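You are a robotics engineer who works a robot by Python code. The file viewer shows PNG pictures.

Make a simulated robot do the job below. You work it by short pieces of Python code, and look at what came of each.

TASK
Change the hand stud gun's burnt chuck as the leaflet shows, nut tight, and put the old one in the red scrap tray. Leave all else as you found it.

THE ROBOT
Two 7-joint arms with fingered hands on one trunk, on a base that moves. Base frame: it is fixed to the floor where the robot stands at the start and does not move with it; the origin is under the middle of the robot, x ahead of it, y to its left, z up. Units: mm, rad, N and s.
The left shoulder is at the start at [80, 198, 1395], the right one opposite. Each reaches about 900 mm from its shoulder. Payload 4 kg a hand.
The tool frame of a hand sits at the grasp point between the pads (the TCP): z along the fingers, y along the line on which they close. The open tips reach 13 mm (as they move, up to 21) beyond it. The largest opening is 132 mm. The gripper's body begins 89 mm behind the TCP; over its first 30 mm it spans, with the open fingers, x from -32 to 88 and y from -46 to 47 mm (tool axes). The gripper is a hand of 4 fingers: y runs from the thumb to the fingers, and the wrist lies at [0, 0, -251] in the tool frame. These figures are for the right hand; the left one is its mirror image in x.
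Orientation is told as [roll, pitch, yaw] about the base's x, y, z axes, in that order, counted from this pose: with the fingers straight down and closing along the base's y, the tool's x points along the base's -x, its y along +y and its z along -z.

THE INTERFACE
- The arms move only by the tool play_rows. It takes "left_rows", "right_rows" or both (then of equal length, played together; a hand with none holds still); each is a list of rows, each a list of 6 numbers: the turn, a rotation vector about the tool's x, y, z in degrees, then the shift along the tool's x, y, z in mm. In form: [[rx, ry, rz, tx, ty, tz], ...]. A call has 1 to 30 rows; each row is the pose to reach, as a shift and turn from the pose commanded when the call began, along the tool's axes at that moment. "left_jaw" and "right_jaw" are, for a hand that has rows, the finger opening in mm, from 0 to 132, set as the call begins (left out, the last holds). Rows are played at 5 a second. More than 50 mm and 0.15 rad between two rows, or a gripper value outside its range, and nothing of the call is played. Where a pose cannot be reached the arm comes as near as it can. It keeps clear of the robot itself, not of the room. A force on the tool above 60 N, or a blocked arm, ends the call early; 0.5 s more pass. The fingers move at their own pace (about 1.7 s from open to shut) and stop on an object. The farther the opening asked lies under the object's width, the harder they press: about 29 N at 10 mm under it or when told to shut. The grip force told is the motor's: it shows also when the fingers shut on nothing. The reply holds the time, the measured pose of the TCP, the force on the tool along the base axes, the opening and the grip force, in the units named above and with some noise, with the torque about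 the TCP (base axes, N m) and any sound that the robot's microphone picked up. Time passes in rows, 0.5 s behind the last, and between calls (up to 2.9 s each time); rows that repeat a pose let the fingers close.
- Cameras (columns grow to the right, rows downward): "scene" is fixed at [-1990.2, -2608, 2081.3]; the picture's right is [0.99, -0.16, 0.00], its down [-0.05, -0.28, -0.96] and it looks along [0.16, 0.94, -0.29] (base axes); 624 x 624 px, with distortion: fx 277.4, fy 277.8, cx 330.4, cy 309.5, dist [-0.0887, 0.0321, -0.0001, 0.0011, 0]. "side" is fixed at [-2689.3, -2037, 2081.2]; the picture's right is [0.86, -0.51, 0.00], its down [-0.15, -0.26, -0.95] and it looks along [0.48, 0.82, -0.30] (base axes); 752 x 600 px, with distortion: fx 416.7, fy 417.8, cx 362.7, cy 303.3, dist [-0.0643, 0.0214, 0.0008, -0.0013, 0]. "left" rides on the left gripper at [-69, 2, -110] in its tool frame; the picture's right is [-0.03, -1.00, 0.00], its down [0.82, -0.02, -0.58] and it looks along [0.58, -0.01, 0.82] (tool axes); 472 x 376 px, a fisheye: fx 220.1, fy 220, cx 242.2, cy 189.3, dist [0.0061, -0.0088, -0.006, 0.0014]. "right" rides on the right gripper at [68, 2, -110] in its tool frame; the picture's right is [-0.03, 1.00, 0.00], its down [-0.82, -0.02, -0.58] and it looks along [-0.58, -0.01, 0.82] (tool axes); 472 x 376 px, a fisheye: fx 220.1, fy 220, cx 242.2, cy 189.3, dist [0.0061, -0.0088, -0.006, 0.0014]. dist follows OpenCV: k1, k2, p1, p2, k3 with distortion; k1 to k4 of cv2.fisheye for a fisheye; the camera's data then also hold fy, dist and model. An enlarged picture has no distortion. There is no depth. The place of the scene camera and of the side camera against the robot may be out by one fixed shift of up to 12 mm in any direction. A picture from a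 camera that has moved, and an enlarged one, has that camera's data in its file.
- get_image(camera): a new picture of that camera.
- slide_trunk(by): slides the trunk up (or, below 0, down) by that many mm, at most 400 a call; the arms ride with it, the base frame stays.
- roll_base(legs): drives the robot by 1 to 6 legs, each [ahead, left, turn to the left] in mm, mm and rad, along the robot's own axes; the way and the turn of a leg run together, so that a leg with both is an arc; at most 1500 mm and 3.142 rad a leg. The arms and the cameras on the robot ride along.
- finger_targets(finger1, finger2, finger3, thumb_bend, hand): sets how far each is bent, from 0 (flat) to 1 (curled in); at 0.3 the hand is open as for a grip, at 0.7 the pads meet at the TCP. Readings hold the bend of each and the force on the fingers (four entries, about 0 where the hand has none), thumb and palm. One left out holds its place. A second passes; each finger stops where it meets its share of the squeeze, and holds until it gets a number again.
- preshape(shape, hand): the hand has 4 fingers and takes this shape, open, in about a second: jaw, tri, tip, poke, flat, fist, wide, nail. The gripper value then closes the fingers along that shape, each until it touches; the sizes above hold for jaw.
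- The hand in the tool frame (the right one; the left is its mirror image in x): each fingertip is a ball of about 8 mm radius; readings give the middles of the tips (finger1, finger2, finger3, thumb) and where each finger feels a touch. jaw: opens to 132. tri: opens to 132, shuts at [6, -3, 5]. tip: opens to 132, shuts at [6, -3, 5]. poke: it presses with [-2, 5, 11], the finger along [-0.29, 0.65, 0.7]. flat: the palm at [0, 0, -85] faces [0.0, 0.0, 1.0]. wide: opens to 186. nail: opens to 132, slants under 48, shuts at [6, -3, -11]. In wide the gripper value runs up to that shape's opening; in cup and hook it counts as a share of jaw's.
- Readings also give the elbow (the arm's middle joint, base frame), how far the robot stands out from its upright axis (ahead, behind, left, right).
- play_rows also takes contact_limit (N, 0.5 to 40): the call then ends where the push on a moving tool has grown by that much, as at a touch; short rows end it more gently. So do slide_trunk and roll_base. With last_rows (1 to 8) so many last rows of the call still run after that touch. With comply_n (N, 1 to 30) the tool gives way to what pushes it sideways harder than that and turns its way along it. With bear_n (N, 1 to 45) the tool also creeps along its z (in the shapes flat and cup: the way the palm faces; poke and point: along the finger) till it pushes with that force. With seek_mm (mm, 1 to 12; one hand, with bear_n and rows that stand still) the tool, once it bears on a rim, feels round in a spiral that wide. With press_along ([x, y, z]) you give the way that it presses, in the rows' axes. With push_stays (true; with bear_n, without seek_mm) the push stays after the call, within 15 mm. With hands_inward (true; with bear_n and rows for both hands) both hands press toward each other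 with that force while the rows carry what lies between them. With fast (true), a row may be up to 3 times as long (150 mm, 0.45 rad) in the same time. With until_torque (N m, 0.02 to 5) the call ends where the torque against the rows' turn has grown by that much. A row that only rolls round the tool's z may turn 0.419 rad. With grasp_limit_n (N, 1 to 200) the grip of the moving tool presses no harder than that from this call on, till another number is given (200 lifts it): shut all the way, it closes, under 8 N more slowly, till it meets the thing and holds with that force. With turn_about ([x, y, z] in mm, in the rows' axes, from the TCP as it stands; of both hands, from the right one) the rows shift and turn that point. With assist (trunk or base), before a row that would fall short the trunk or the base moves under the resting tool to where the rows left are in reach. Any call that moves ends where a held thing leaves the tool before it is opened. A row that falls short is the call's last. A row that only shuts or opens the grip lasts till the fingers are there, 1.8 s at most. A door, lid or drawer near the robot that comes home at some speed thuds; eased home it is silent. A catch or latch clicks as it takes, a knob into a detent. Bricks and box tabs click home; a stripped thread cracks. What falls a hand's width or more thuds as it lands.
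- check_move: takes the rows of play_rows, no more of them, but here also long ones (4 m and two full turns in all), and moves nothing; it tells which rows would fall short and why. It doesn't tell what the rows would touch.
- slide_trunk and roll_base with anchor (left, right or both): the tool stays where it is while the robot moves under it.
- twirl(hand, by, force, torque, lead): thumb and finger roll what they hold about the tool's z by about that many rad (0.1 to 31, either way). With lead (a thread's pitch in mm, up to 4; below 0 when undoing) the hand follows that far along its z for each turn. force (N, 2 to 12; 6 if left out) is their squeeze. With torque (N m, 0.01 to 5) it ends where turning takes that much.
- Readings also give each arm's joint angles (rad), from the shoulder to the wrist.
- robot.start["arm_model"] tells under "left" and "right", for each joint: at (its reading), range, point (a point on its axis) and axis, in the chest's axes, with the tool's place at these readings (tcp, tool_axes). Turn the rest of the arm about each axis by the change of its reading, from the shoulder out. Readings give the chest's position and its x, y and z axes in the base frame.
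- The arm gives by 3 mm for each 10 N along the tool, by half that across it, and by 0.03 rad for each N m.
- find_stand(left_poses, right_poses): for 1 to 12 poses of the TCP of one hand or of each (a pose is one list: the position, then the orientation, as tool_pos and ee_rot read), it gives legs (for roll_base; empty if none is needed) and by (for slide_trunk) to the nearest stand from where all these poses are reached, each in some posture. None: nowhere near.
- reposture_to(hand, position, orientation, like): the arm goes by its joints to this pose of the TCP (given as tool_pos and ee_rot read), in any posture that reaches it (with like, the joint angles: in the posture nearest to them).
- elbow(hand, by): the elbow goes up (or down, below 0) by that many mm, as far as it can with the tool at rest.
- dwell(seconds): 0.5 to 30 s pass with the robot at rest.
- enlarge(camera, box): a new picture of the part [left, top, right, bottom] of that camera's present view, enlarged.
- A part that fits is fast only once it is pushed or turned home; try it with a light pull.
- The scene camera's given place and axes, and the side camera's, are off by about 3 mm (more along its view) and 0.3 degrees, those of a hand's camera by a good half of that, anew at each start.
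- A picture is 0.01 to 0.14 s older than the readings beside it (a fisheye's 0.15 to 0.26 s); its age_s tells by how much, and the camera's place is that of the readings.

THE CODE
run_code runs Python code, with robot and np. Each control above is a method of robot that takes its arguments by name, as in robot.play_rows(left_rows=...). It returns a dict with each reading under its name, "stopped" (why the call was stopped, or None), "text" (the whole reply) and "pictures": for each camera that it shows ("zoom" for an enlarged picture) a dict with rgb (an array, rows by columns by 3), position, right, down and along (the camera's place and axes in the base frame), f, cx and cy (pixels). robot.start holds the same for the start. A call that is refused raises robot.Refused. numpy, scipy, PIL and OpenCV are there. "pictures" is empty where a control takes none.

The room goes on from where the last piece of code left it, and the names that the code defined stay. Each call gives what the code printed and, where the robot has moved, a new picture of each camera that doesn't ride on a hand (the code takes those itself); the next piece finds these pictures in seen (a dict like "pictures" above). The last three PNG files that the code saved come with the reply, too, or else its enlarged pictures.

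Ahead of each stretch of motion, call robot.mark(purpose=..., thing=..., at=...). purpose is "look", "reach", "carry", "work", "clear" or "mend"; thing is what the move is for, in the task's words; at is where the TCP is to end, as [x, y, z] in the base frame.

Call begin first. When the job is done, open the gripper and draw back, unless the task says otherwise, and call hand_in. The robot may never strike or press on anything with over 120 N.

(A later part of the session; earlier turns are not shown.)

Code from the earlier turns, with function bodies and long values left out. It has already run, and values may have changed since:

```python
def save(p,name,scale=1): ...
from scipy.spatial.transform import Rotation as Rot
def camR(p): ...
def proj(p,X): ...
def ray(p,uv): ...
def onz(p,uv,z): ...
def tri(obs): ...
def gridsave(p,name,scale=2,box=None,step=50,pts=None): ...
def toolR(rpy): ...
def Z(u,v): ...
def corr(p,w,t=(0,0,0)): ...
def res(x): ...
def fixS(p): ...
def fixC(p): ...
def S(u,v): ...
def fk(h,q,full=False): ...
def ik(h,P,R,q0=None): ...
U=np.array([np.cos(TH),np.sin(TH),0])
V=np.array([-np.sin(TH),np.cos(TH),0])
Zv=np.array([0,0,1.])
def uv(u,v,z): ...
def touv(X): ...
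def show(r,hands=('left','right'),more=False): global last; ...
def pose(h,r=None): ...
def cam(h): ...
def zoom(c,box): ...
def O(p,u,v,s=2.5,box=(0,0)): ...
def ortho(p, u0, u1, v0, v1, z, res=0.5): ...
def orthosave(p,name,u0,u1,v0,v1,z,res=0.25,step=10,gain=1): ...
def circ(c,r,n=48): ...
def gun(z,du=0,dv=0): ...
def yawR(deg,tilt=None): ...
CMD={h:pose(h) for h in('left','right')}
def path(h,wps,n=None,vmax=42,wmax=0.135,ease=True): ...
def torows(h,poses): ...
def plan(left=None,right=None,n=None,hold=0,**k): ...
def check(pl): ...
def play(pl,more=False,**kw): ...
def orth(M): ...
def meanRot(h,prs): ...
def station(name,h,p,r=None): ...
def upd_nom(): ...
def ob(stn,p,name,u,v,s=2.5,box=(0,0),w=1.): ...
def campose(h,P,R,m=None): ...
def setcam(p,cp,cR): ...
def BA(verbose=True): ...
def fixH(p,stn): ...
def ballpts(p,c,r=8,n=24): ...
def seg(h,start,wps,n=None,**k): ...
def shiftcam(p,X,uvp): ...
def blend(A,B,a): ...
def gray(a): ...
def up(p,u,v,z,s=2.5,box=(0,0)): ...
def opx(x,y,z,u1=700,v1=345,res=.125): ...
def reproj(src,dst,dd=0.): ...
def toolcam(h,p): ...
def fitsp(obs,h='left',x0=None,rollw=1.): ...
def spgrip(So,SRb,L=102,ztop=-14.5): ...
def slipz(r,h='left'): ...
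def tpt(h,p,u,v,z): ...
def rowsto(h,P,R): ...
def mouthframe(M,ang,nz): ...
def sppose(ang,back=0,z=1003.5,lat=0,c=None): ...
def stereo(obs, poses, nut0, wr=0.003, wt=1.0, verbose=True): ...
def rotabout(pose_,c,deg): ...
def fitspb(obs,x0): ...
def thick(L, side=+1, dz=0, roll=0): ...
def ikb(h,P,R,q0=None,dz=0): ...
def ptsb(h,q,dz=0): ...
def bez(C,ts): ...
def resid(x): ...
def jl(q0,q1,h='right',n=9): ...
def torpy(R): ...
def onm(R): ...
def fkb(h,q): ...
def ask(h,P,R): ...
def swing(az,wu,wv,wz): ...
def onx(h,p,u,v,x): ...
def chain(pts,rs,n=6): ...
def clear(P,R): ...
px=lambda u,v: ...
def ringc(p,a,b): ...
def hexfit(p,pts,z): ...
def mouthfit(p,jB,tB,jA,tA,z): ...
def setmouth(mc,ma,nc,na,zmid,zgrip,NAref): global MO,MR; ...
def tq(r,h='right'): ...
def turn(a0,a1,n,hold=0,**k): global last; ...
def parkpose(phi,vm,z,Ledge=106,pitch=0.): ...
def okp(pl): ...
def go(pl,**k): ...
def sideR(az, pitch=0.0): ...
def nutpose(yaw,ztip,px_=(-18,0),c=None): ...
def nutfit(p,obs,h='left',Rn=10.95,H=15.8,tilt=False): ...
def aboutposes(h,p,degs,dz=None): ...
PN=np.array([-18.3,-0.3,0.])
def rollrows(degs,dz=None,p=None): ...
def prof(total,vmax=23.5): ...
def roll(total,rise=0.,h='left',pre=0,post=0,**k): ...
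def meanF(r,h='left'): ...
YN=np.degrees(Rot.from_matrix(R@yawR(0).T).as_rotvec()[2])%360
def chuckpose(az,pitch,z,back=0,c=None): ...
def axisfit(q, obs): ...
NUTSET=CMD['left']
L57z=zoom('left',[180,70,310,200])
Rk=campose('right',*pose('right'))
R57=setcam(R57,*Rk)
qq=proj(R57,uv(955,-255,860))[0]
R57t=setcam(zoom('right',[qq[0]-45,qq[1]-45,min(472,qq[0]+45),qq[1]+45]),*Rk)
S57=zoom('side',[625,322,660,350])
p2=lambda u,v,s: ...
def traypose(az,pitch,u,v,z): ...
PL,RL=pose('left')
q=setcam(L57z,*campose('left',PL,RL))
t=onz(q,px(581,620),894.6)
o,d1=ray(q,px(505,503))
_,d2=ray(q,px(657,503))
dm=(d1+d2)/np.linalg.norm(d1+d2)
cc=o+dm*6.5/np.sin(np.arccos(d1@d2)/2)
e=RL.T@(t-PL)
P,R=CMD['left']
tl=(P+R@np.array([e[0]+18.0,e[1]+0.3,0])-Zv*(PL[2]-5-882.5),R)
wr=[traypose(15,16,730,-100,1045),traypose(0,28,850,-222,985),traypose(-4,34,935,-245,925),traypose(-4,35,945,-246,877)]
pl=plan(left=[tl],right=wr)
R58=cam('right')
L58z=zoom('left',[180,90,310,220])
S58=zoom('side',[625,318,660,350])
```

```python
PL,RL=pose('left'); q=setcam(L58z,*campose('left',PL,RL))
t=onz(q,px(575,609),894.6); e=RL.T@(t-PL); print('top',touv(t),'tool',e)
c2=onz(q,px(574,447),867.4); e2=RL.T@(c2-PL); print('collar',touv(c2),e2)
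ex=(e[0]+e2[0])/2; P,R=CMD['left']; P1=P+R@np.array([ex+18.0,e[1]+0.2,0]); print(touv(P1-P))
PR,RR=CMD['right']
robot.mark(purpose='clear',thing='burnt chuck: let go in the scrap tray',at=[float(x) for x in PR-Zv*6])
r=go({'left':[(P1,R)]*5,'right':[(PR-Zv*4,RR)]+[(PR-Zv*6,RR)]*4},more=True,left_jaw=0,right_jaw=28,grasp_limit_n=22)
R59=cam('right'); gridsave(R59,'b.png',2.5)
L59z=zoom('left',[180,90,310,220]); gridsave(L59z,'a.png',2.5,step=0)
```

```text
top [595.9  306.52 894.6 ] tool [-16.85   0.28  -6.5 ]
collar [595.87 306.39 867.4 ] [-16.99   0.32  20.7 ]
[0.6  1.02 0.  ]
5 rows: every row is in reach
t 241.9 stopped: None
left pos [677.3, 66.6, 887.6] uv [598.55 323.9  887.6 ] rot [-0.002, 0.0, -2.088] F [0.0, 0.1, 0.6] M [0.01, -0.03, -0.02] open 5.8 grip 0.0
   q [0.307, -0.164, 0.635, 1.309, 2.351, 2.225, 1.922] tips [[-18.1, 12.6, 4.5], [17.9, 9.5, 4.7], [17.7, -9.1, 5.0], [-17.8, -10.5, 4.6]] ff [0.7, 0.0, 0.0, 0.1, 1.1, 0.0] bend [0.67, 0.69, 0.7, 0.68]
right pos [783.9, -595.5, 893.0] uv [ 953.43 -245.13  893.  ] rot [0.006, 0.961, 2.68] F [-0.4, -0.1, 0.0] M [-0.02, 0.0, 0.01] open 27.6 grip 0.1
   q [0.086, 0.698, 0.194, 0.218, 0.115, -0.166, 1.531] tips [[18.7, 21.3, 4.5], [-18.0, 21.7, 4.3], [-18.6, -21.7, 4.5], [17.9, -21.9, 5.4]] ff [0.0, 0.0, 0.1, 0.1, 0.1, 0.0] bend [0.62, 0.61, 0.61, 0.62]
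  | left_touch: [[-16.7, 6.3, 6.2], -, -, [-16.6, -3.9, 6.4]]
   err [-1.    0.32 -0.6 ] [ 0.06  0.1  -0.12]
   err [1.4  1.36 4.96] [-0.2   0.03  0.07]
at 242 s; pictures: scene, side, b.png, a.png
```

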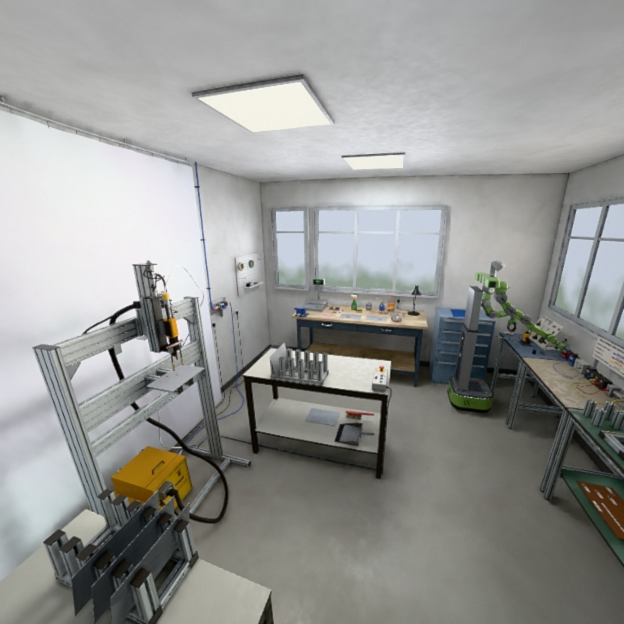

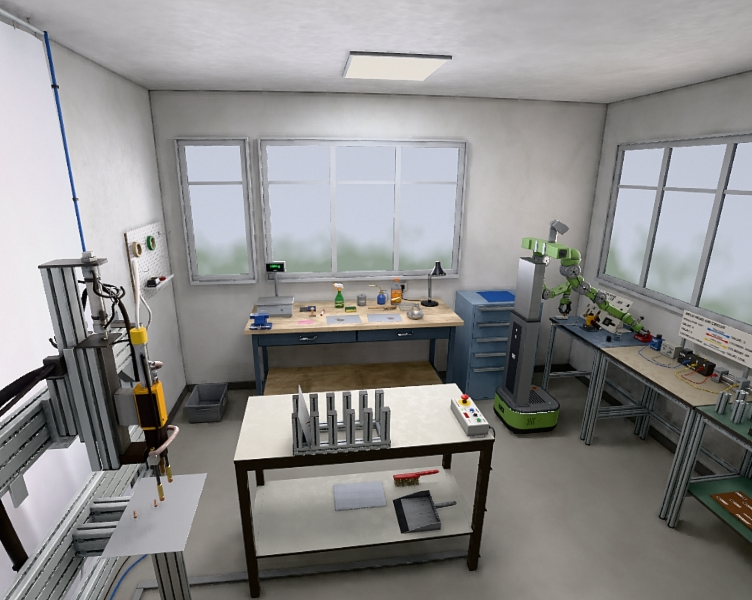

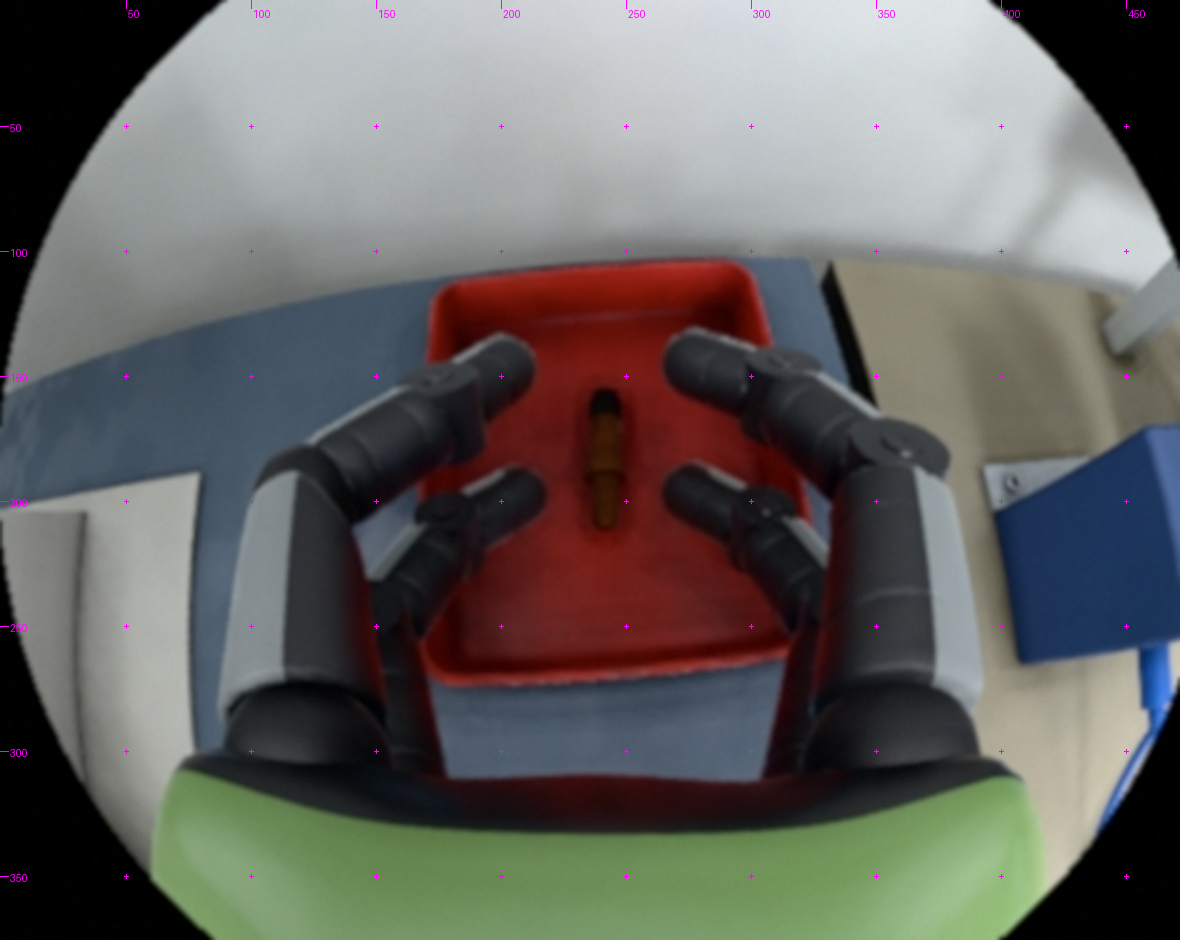

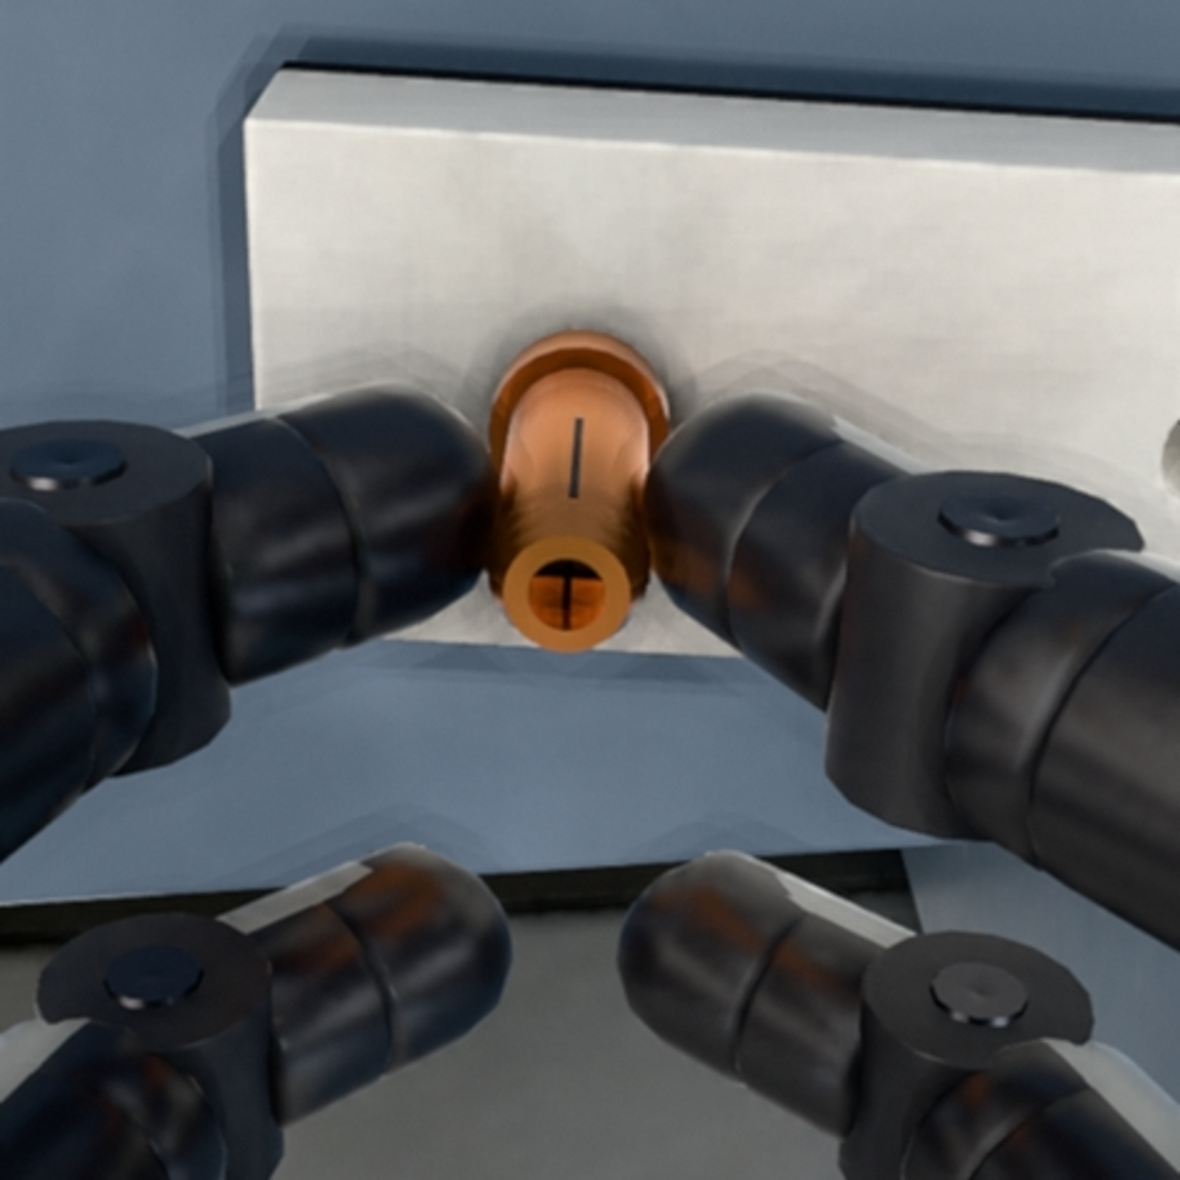

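```python
P,R=CMD['left']; a_=[(P+Zv*s,R) for s in(0,2,6,12,20,32)]
lw=a_+seg('left',a_[-1],[nutpose(YN,990,c=uv(605,270,0)),nutpose(YN,1058,c=uv(642,110,0)),nutpose(YN,1056,c=gun(0,0,6)),nutpose(YN,1045)],n=14)
Rw=sideR(28,5); Pw=gun(1018)-Rw[:,2]*150; WAIT=(Pw,Rw)
rw=seg('right',CMD['right'],[traypose(-4,34,925,-243,925),traypose(2,27,810,-205,985),traypose(16,15,650,-125,1015),WAIT],n=20)
robot.mark(purpose='carry',thing='new chuck to the gun',at=[float(x) for x in nutpose(YN,1023)[0]])
r=go({'left':lw,'right':rw},more=True)
L60z=zoom('left',[205,90,285,170]); gridsave(L60z,'a.png',2.5,step=0)
qq=proj(cam('right'),gun(1012))[0]; boxR=[qq[0]-25,qq[1]-28,qq[0]+25,qq[1]+22]
R60z=zoom('right',boxR); gridsave(R60z,'b.png',2.5,step=0)
```

```text
20 rows: every row is in reach
t 247.2 stopped: None
left pos [623.4, -208.4, 1050.2] uv [ 655.44   49.5  1050.2 ] rot [-0.002, 0.0, -2.088] F [-0.9, -0.2, -0.2] M [0.01, -0.04, 0.02] open 4.6 grip 22.1
   q [-0.351, -0.077, 1.295, 0.728, 2.128, 2.539, 2.356] tips [[-17.9, 9.7, 3.5], [17.4, 5.3, 5.0], [18.2, -3.1, 4.3], [-17.1, -7.9, 4.1]] ff [17.7, 0.0, 0.1, 0.1, 17.6, 0.0] bend [0.69, 0.71, 0.72, 0.68]
right pos [467.2, -238.9, 1034.5] uv [ 523.27  -39.15 1034.5 ] rot [0.076, 1.481, -2.968] F [0.0, -0.7, 0.1] M [-0.01, 0.04, -0.03] open 27.5 grip 0.1
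   q [-0.415, -0.766, -0.044, 2.187, 2.576, -0.15, -0.949] tips [[18.7, 21.3, 4.5], [-18.0, 21.7, 4.3], [-18.6, -21.7, 4.5], [17.9, -21.9, 5.4]] ff [0.0, 0.1, 0.0, 0.0, 0.0, 0.1] bend [0.62, 0.61, 0.61, 0.62]
  | left_touch: [[-17.0, 4.6, 4.7], -, -, [-16.3, -5.0, 3.4]]
   err [-0.56 -0.07  0.2 ] [ 0.06  0.1  -0.12]
   err [ 1.31 -0.7   3.43] [-0.4   0.09  0.41]
at 247 s; pictures: scene, side, a.png, b.png
```

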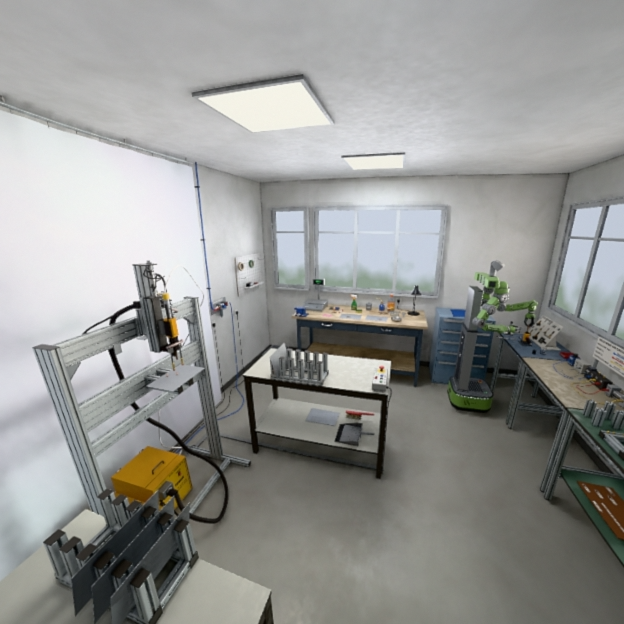

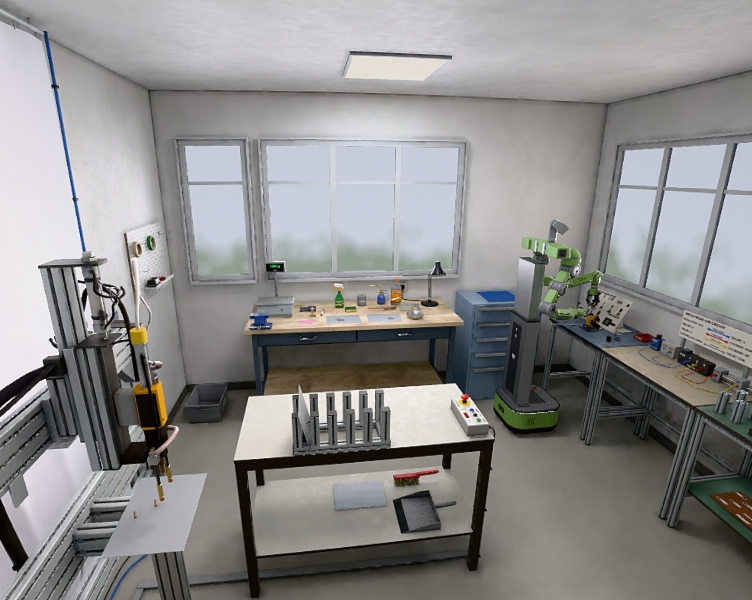

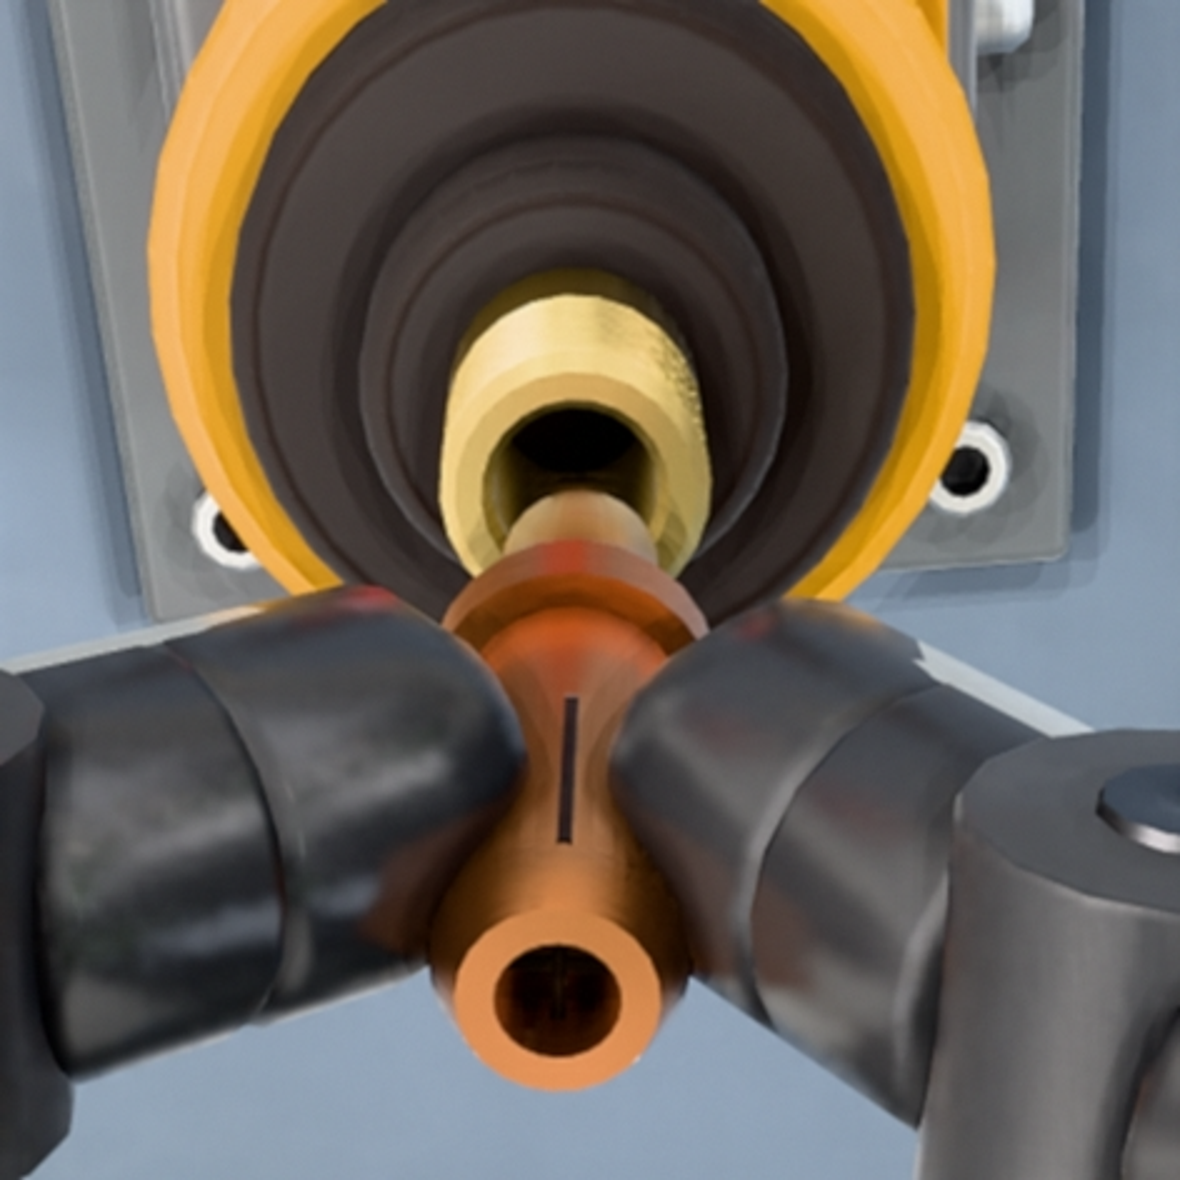

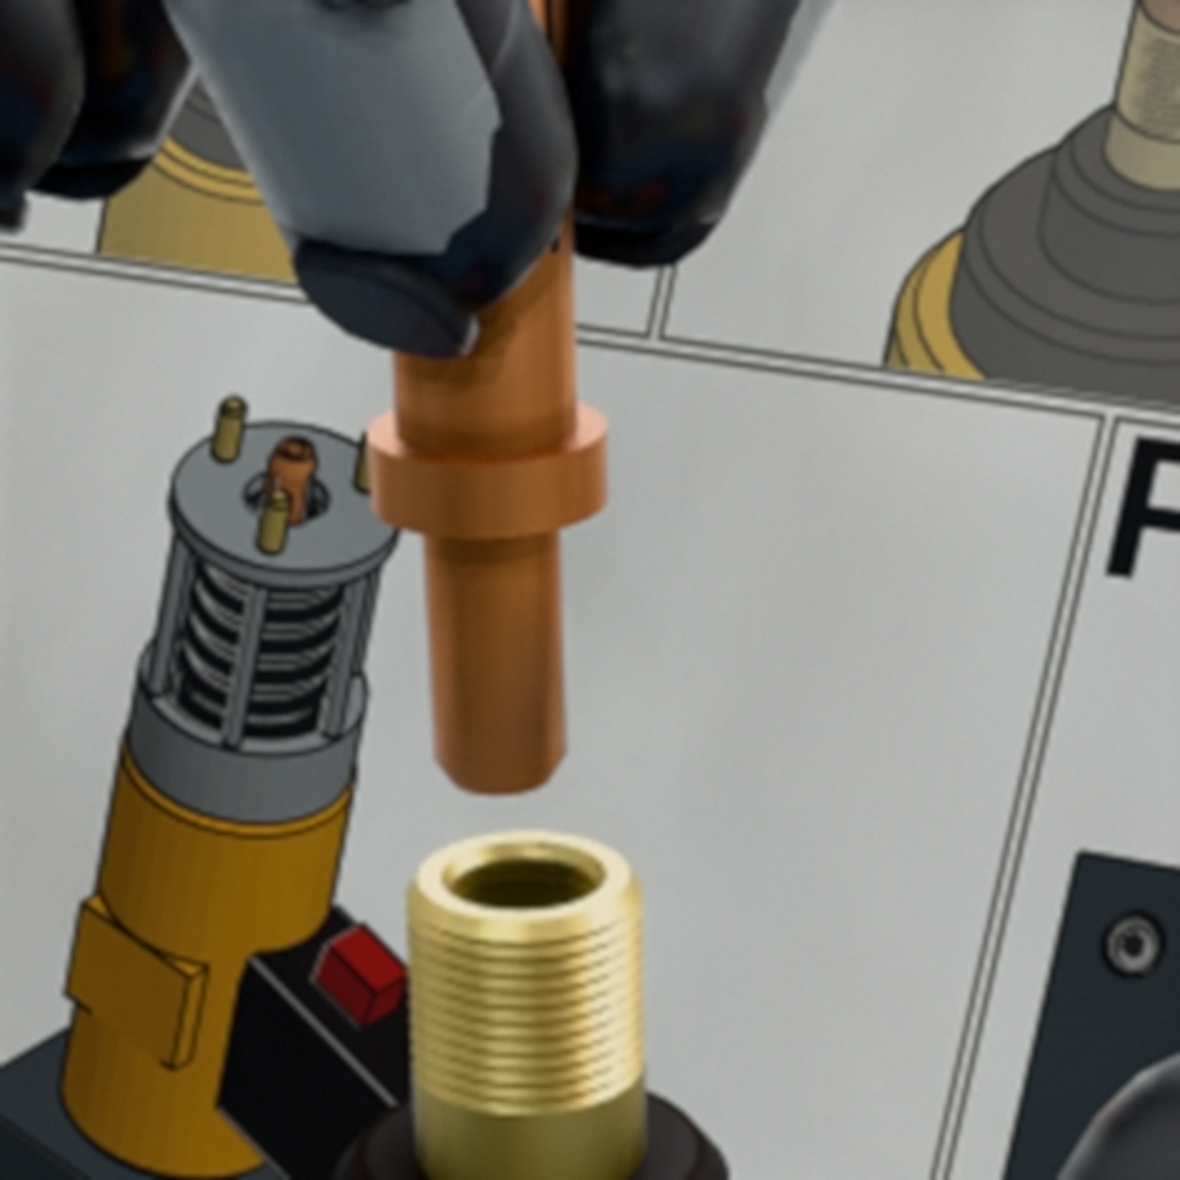

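```python
def planes(q,pts):
    out=[]
    for u,v in pts:
        o,d=ray(q,px(u,v)); n=np.cross(Zv,d); n/=np.linalg.norm(n); out.append((touv(n)[:2],o@n))
    return out
def cross2(a,b): return np.linalg.solve(np.array([a[0],b[0]]),np.array([a[1],b[1]]))
ql=setcam(L60z,*campose('left',*pose('left'))); qr_=setcam(R60z,*campose('right',*pose('right')))
Lb,Ls,Lc_,Lt=planes(ql,[(576,497),(580,565),(575.5,640),(558,1000)]); Rb,Rs,Rc_,Rt,Rb2=planes(qr_,[(524.5,880),(501.5,752),(488,470),(486,380),(530.5,1140)])
b=cross2(Lb,Rb); print('bore',b,'lower',cross2(Lb,Rb2)); print('stem end',cross2(Ls,Rs)-b,'collar',cross2(Lc_,Rc_)-b,'upper',cross2(Lt,Rt)-b)
for n,p_ in(('brass top',(524,872)),('stem end',(501,775)),('collar top',(487,432))):
    o,d=ray(qr_,px(*p_)); t=(uv(*b,0)-o)[:2]@d[:2]/(d[:2]@d[:2]); print(n,(o+d*t)[2])
```

```text
bore [653.2   34.34] lower [653.19  34.33]
stem end [-0.06  1.33] collar [0.29 1.94] upper [1.28 2.47]
brass top 1001.3205678144454
stem end 1007.3807714577831
collar top 1027.35228490102
at 247 s; pictures: none, as the robot has not moved
```

```python
P,R=CMD['left']; E=P+R@np.array([-17,0,38.])
Rt_=Rot.from_rotvec(np.cross(Zv,-(U*np.radians(1.3)+V*np.radians(1.9)))).as_matrix(); P1=E+Rt_@(P-E)+U*0.05-V*1.35; R1=Rt_@R
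ps=[blend((P,R),(P1-Zv*2,R1),.6)]+[(P1-Zv*s,R1) for s in(2.5,4.5,6.5,9,12,15,18,20.5,22.5,24,25.5,27)]
robot.mark(purpose='work',thing='push the new chuck into the gun',at=[float(x) for x in P1-Zv*22])
r=go({'left':ps},more=True,contact_limit=12)
L61z=zoom('left',[205,90,285,170]); gridsave(L61z,'a.png',2,step=0)
R61z=zoom('right',boxR); gridsave(R61z,'b.png',2.5,step=0)
```

```text
13 rows: every row is in reach
t 250.1 stopped: None
left pos [622.0, -209.5, 1027.3] uv [ 654.58   47.95 1027.3 ] rot [0.023, 0.027, -2.086] F [-0.4, 0.5, 7.2] M [-0.13, 0.01, 0.04] open 4.6 grip 21.7
   q [-0.375, -0.087, 1.211, 0.801, 2.154, 2.459, 2.431] tips [[-17.8, 9.6, 2.7], [17.4, 5.3, 5.0], [18.2, -3.1, 4.3], [-18.2, -7.8, 3.0]] ff [19.2, 0.0, 0.0, 0.0, 19.8, 0.1] bend [0.7, 0.71, 0.72, 0.68]
  | left_touch: [[-16.4, 5.3, 2.3], -, -, [-16.4, -4.3, 4.0]]
   err [-0.6   0.99  3.73] [-0.55  0.03 -0.04]
at 250 s; pictures: scene, side, a.png, b.png
```

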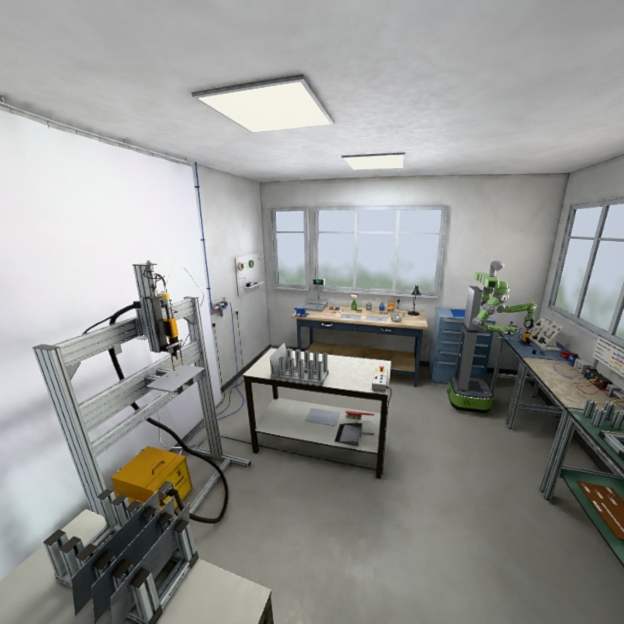

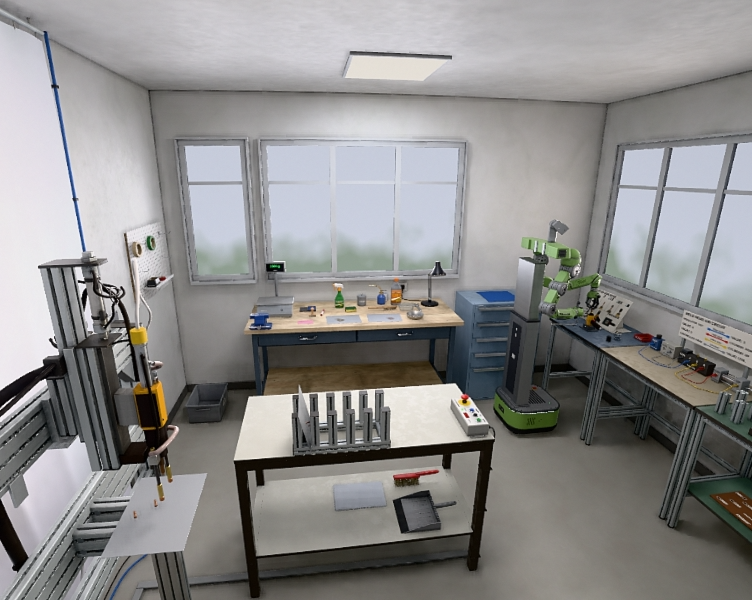

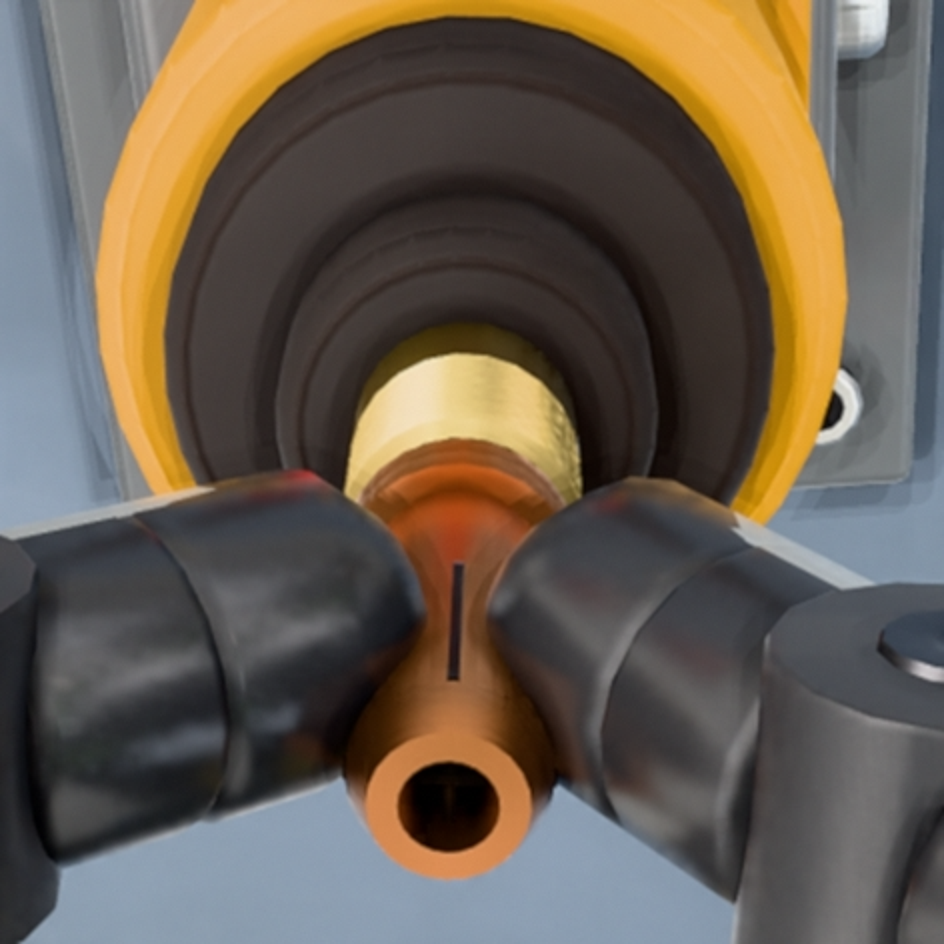

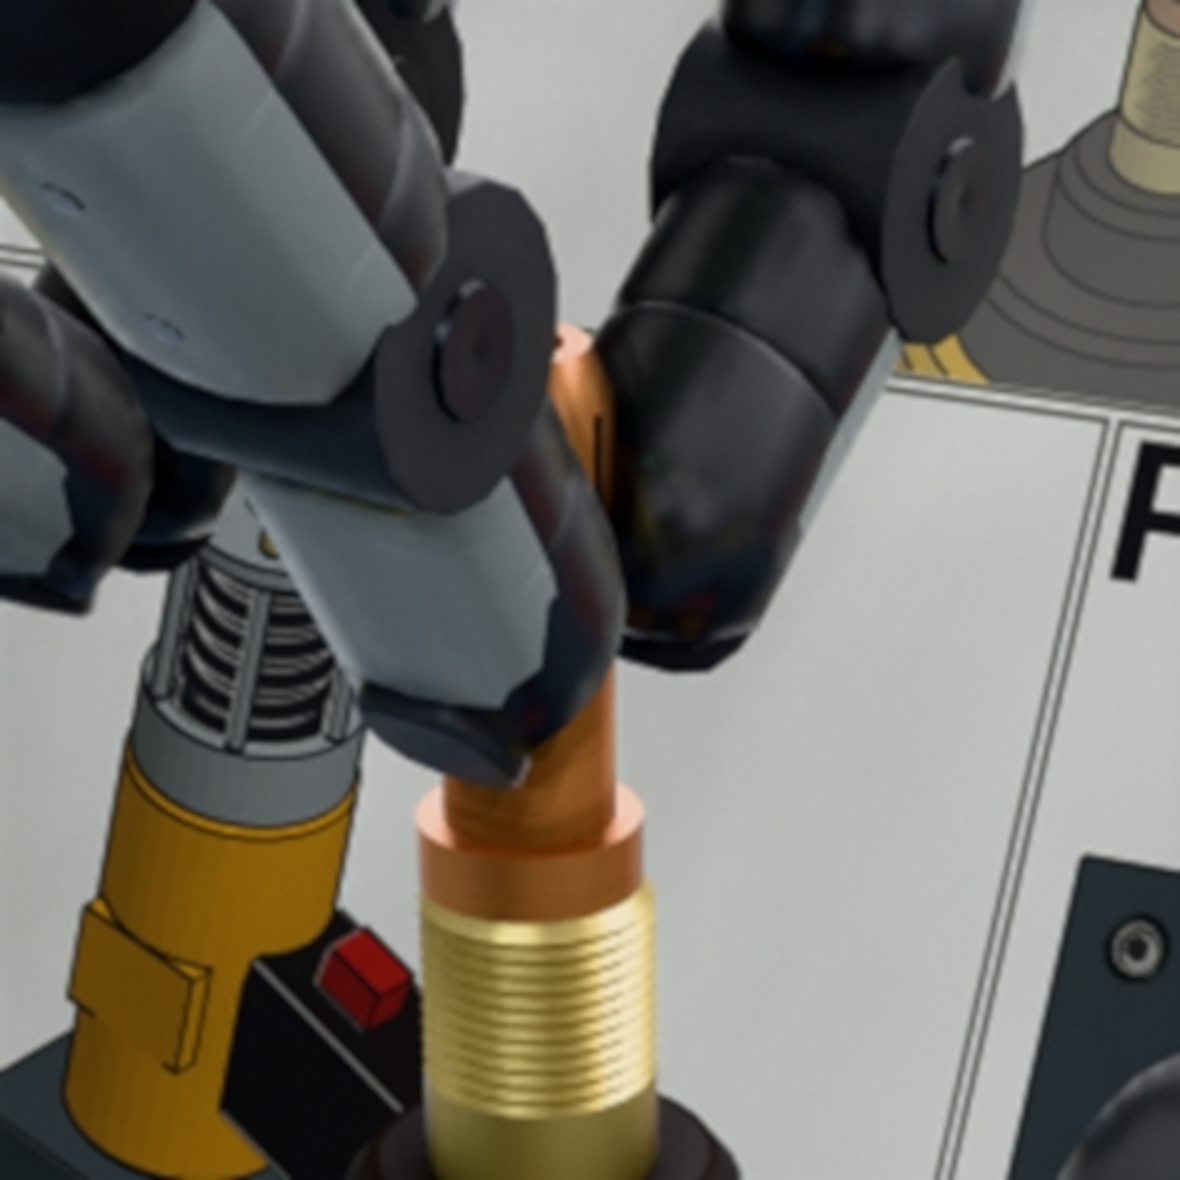

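```python
P,R=CMD['left']
r=play({'left':[(P-Zv*s,R) for s in(1.5,3,4,4)]},more=True)
R62z=zoom('right',boxR); gridsave(R62z,'b.png',1.5,step=0)
robot.mark(purpose='clear',thing='new chuck: let go',at=[float(x) for x in P+Zv*35])
r=play({'left':[(P+Zv*1,R)]+[(P+Zv*3.5,R)]*4},more=True,left_jaw=32)
P,R=CMD['left']
NS=(NUTSET[0].copy(),NUTSET[1].copy())
pl=plan(left=[(P+Zv*30+V*4,R),nutpose(YN,1040,c=uv(658,110,0)),(NS[0]+Zv*60-V*8,NS[1]),(NS[0]+Zv*1.5,NS[1])])
robot.mark(purpose='reach',thing='chuck nut',at=[float(x) for x in NS[0]])
r=go(pl,more=True)
L63z=zoom('left',[180,90,310,220]); gridsave(L63z,'a.png',2.5,step=0)
R63z=zoom('right',boxR); gridsave(R63z,'c.png',2,step=0)
```

```text
t 251.5 stopped: None
left pos [620.9, -213.2, 1022.5] uv [ 655.     44.11 1022.5 ] rot [0.023, 0.027, -2.082] F [-3.8, -7.4, 4.1] M [-0.1, 0.05, 0.0] open 0.0 grip 14.3
   q [-0.379, -0.087, 1.194, 0.812, 2.164, 2.447, 2.447] tips [[-18.2, 8.0, 4.7], [17.6, 7.0, 5.5], [17.9, -5.4, 5.6], [-19.6, -7.1, 6.5]] ff [6.5, 0.1, 0.0, 0.1, 2.6, 0.1] bend [0.7, 0.7, 0.7, 0.7]
  | left_touch: [[-14.1, 5.2, 7.8], -, -, [-14.1, -2.7, 6.1]]
   err [-0.18 -2.85  2.93] [-0.55  0.03  0.19]
t 252.8 stopped: None
left pos [621.8, -209.3, 1026.2] uv [ 654.32   48.05 1026.2 ] rot [0.016, 0.037, -2.079] F [-0.1, 0.5, -0.4] M [0.02, 0.01, 0.0] open 33.3 grip 0.0
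   q [-0.377, -0.091, 1.215, 0.799, 2.142, 2.47, 2.429] tips [[-18.0, 24.4, 5.5], [18.5, 23.3, 4.8], [18.0, -23.9, 5.2], [-19.0, -24.4, 5.2]] ff [0.1, 0.1, 0.1, 0.0, 0.0, 0.1] bend [0.6, 0.6, 0.61, 0.6]
   err [-0.86  1.1  -0.87] [0.15 0.09 0.38]
10 rows: every row is in reach
t 255.3 stopped: None
left pos [704.4, -45.9, 856.3] uv [667.13 230.7  856.3 ] rot [0.002, 0.001, -2.082] F [0.5, 0.6, 0.3] M [-0.01, -0.03, 0.02] open 33.5 grip 0.0
   q [0.052, -0.035, 0.771, 0.826, 2.532, 1.897, 2.363] tips [[-18.1, 23.7, 5.9], [18.5, 23.3, 4.8], [18.0, -23.9, 5.2], [-19.0, -24.4, 5.2]] ff [0.0, 0.1, 0.0, 0.1, 0.0, 0.0] bend [0.6, 0.6, 0.6, 0.6]
   err [-0.47  1.11  0.1 ] [-0.06 -0.23  0.34]
at 255 s; pictures: scene, side, b.png, a.png, c.png
```

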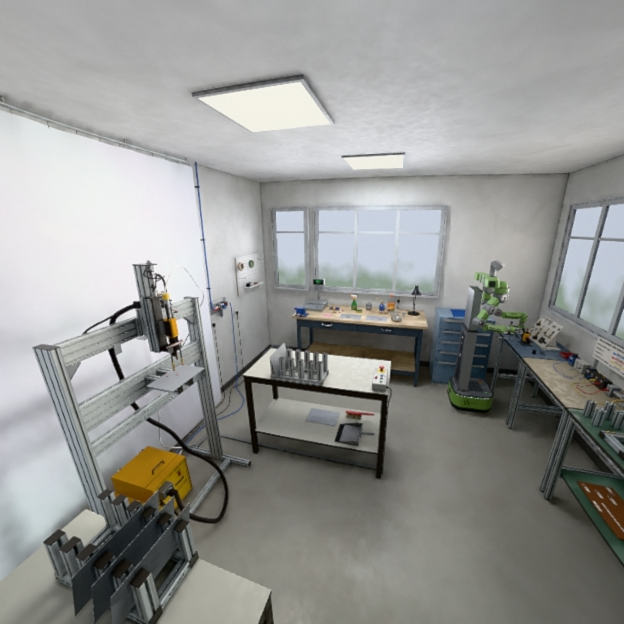

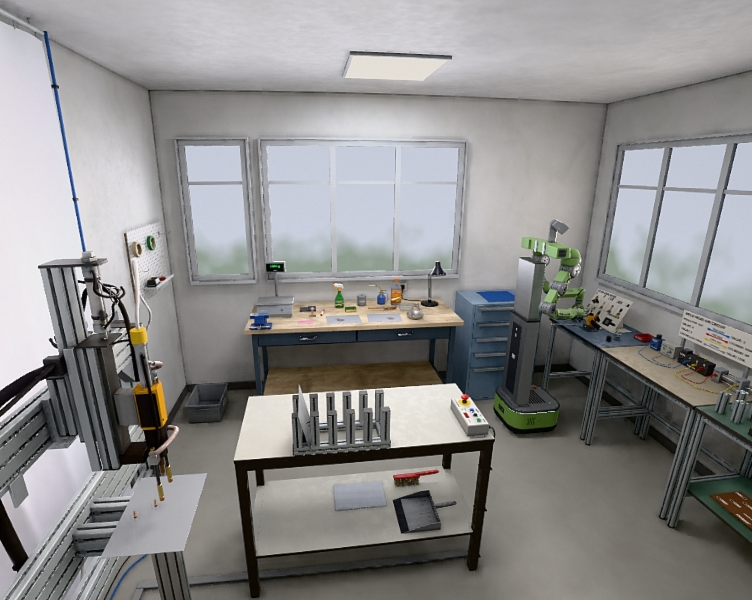

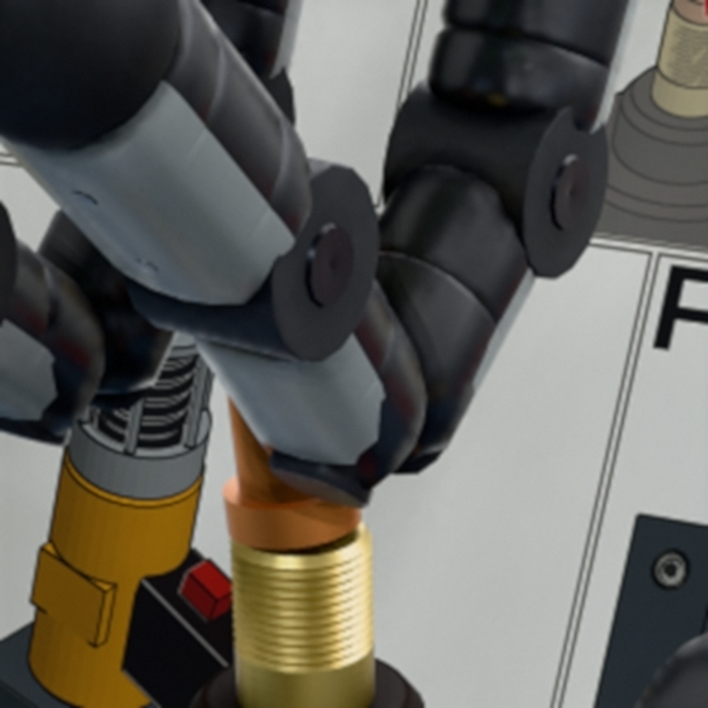

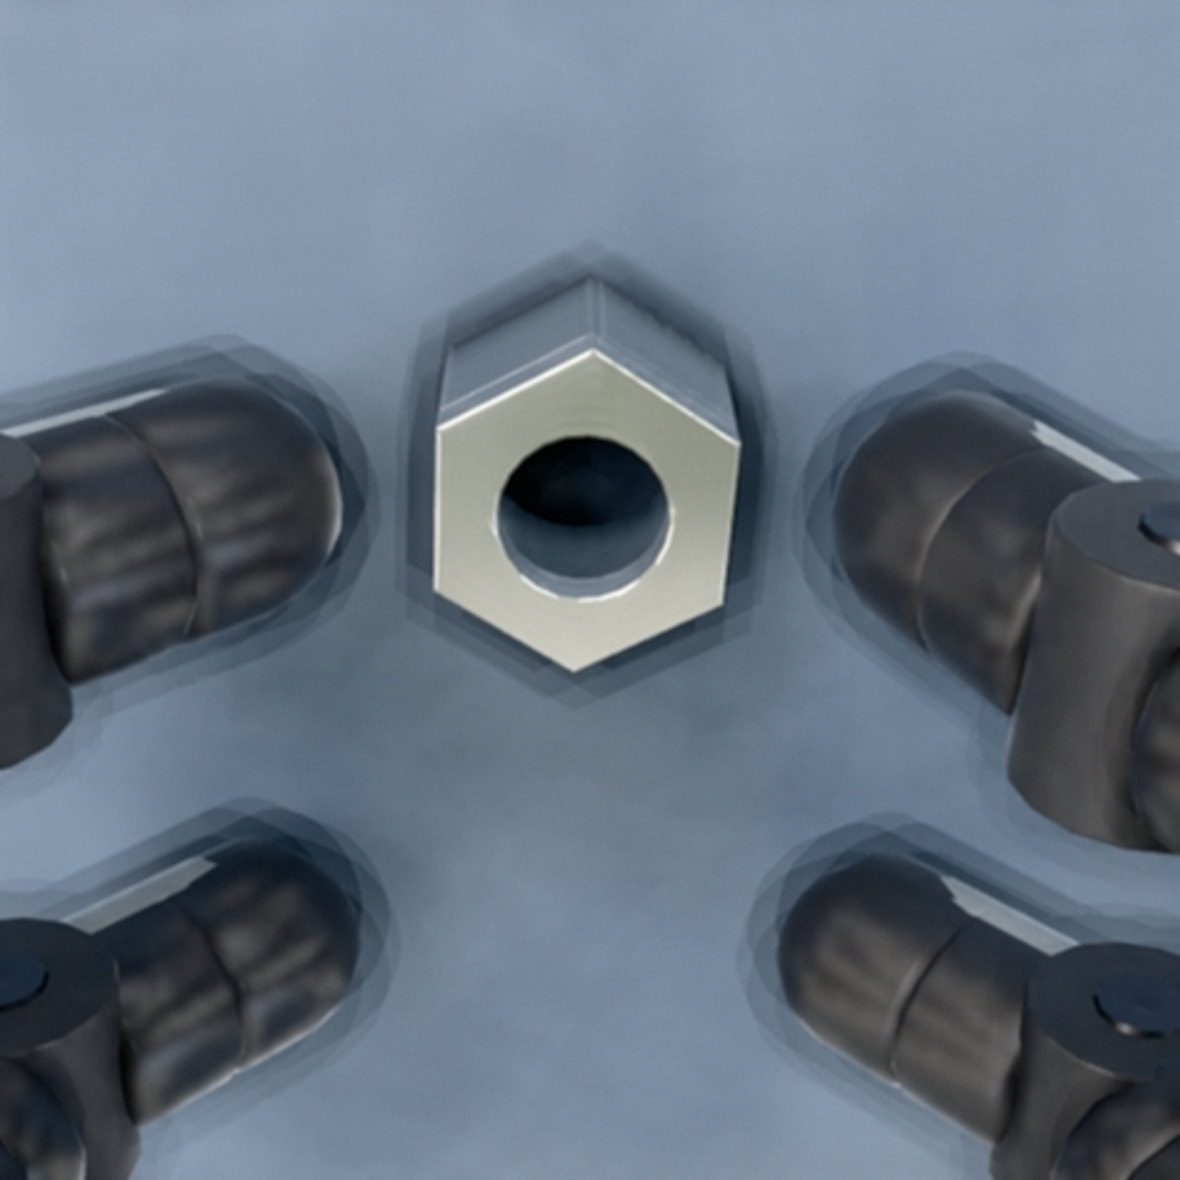

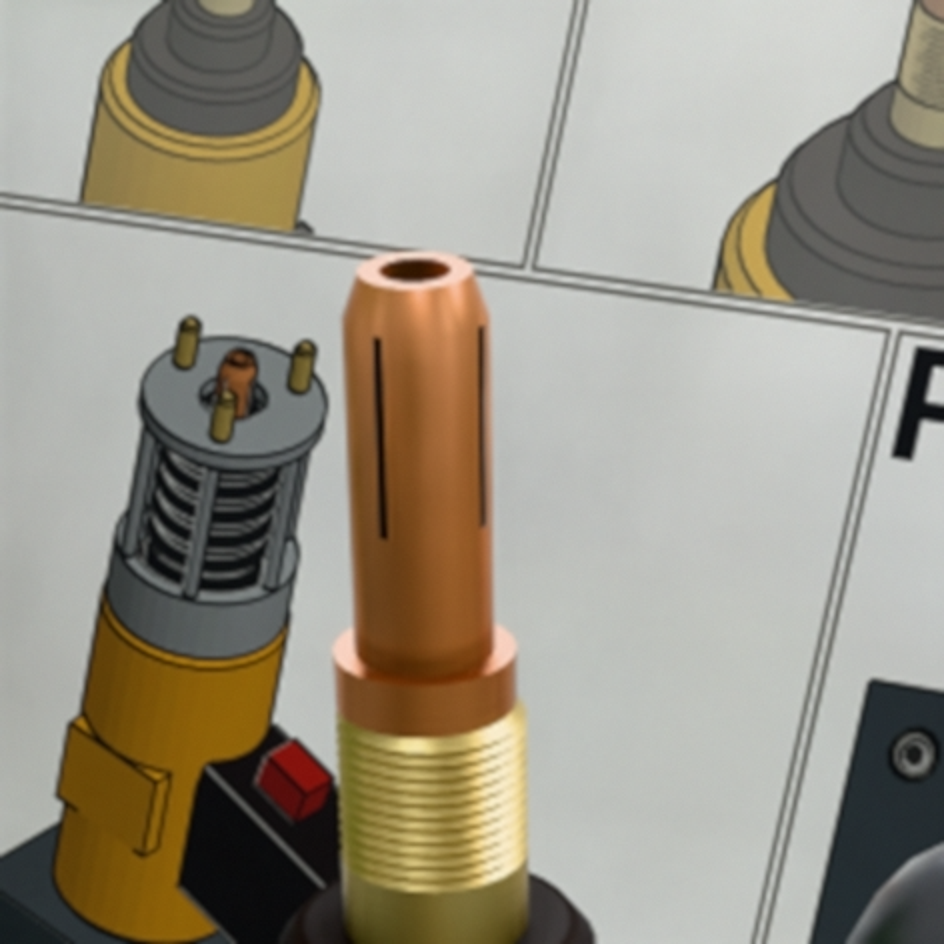

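```python
nx=nutfit(L63z,[('T0',594,349),('T60',437,430),('T120',435,590),('T180',575,672),('T240',724,603),('T300',740,442),('B0',594,277)])
P,R=CMD['left']; P1=P+R@np.array([nx[0]+18.1,nx[1]+0.3,0])-Zv*1.0
P1,R1=rotabout((P1,R),P1+R@PN,nx[3])
r=play({'left':[(P1,R1)]*5},more=True,left_jaw=6,grasp_limit_n=14)
L64z=zoom('left',[180,90,310,220]); gridsave(L64z,'c.png',1.5,step=0)
print('nut yaw',np.degrees(Rot.from_matrix(R1@yawR(0).T).as_rotvec()[2])%360)
```

```text
nut top centre [-20.14  -0.23  -0.18] angle -1.18 tilt [] rms 0.48
t 256.4 stopped: None
left pos [704.3, -48.5, 855.6] uv [668.05 228.26 855.6 ] rot [-0.002, 0.003, -2.105] F [0.4, 0.7, -0.1] M [-0.04, -0.03, 0.05] open 15.9 grip 14.1
   q [0.047, -0.028, 0.766, 0.82, 2.536, 1.89, 2.349] tips [[-18.2, 14.3, 3.6], [18.0, 7.2, 0.4], [17.7, -4.7, 0.5], [-19.0, -15.3, 4.1]] ff [11.6, 0.0, 0.0, 0.0, 11.6, 0.1] bend [0.67, 0.72, 0.72, 0.65]
  | left_touch: [[-17.9, 9.3, 4.5], -, -, [-18.9, -9.9, 4.0]]
   err [0.25 0.76 0.4 ] [ 0.15 -0.09  0.21]
nut yaw 261.98666332878656
at 256 s; pictures: scene, side, c.png
```

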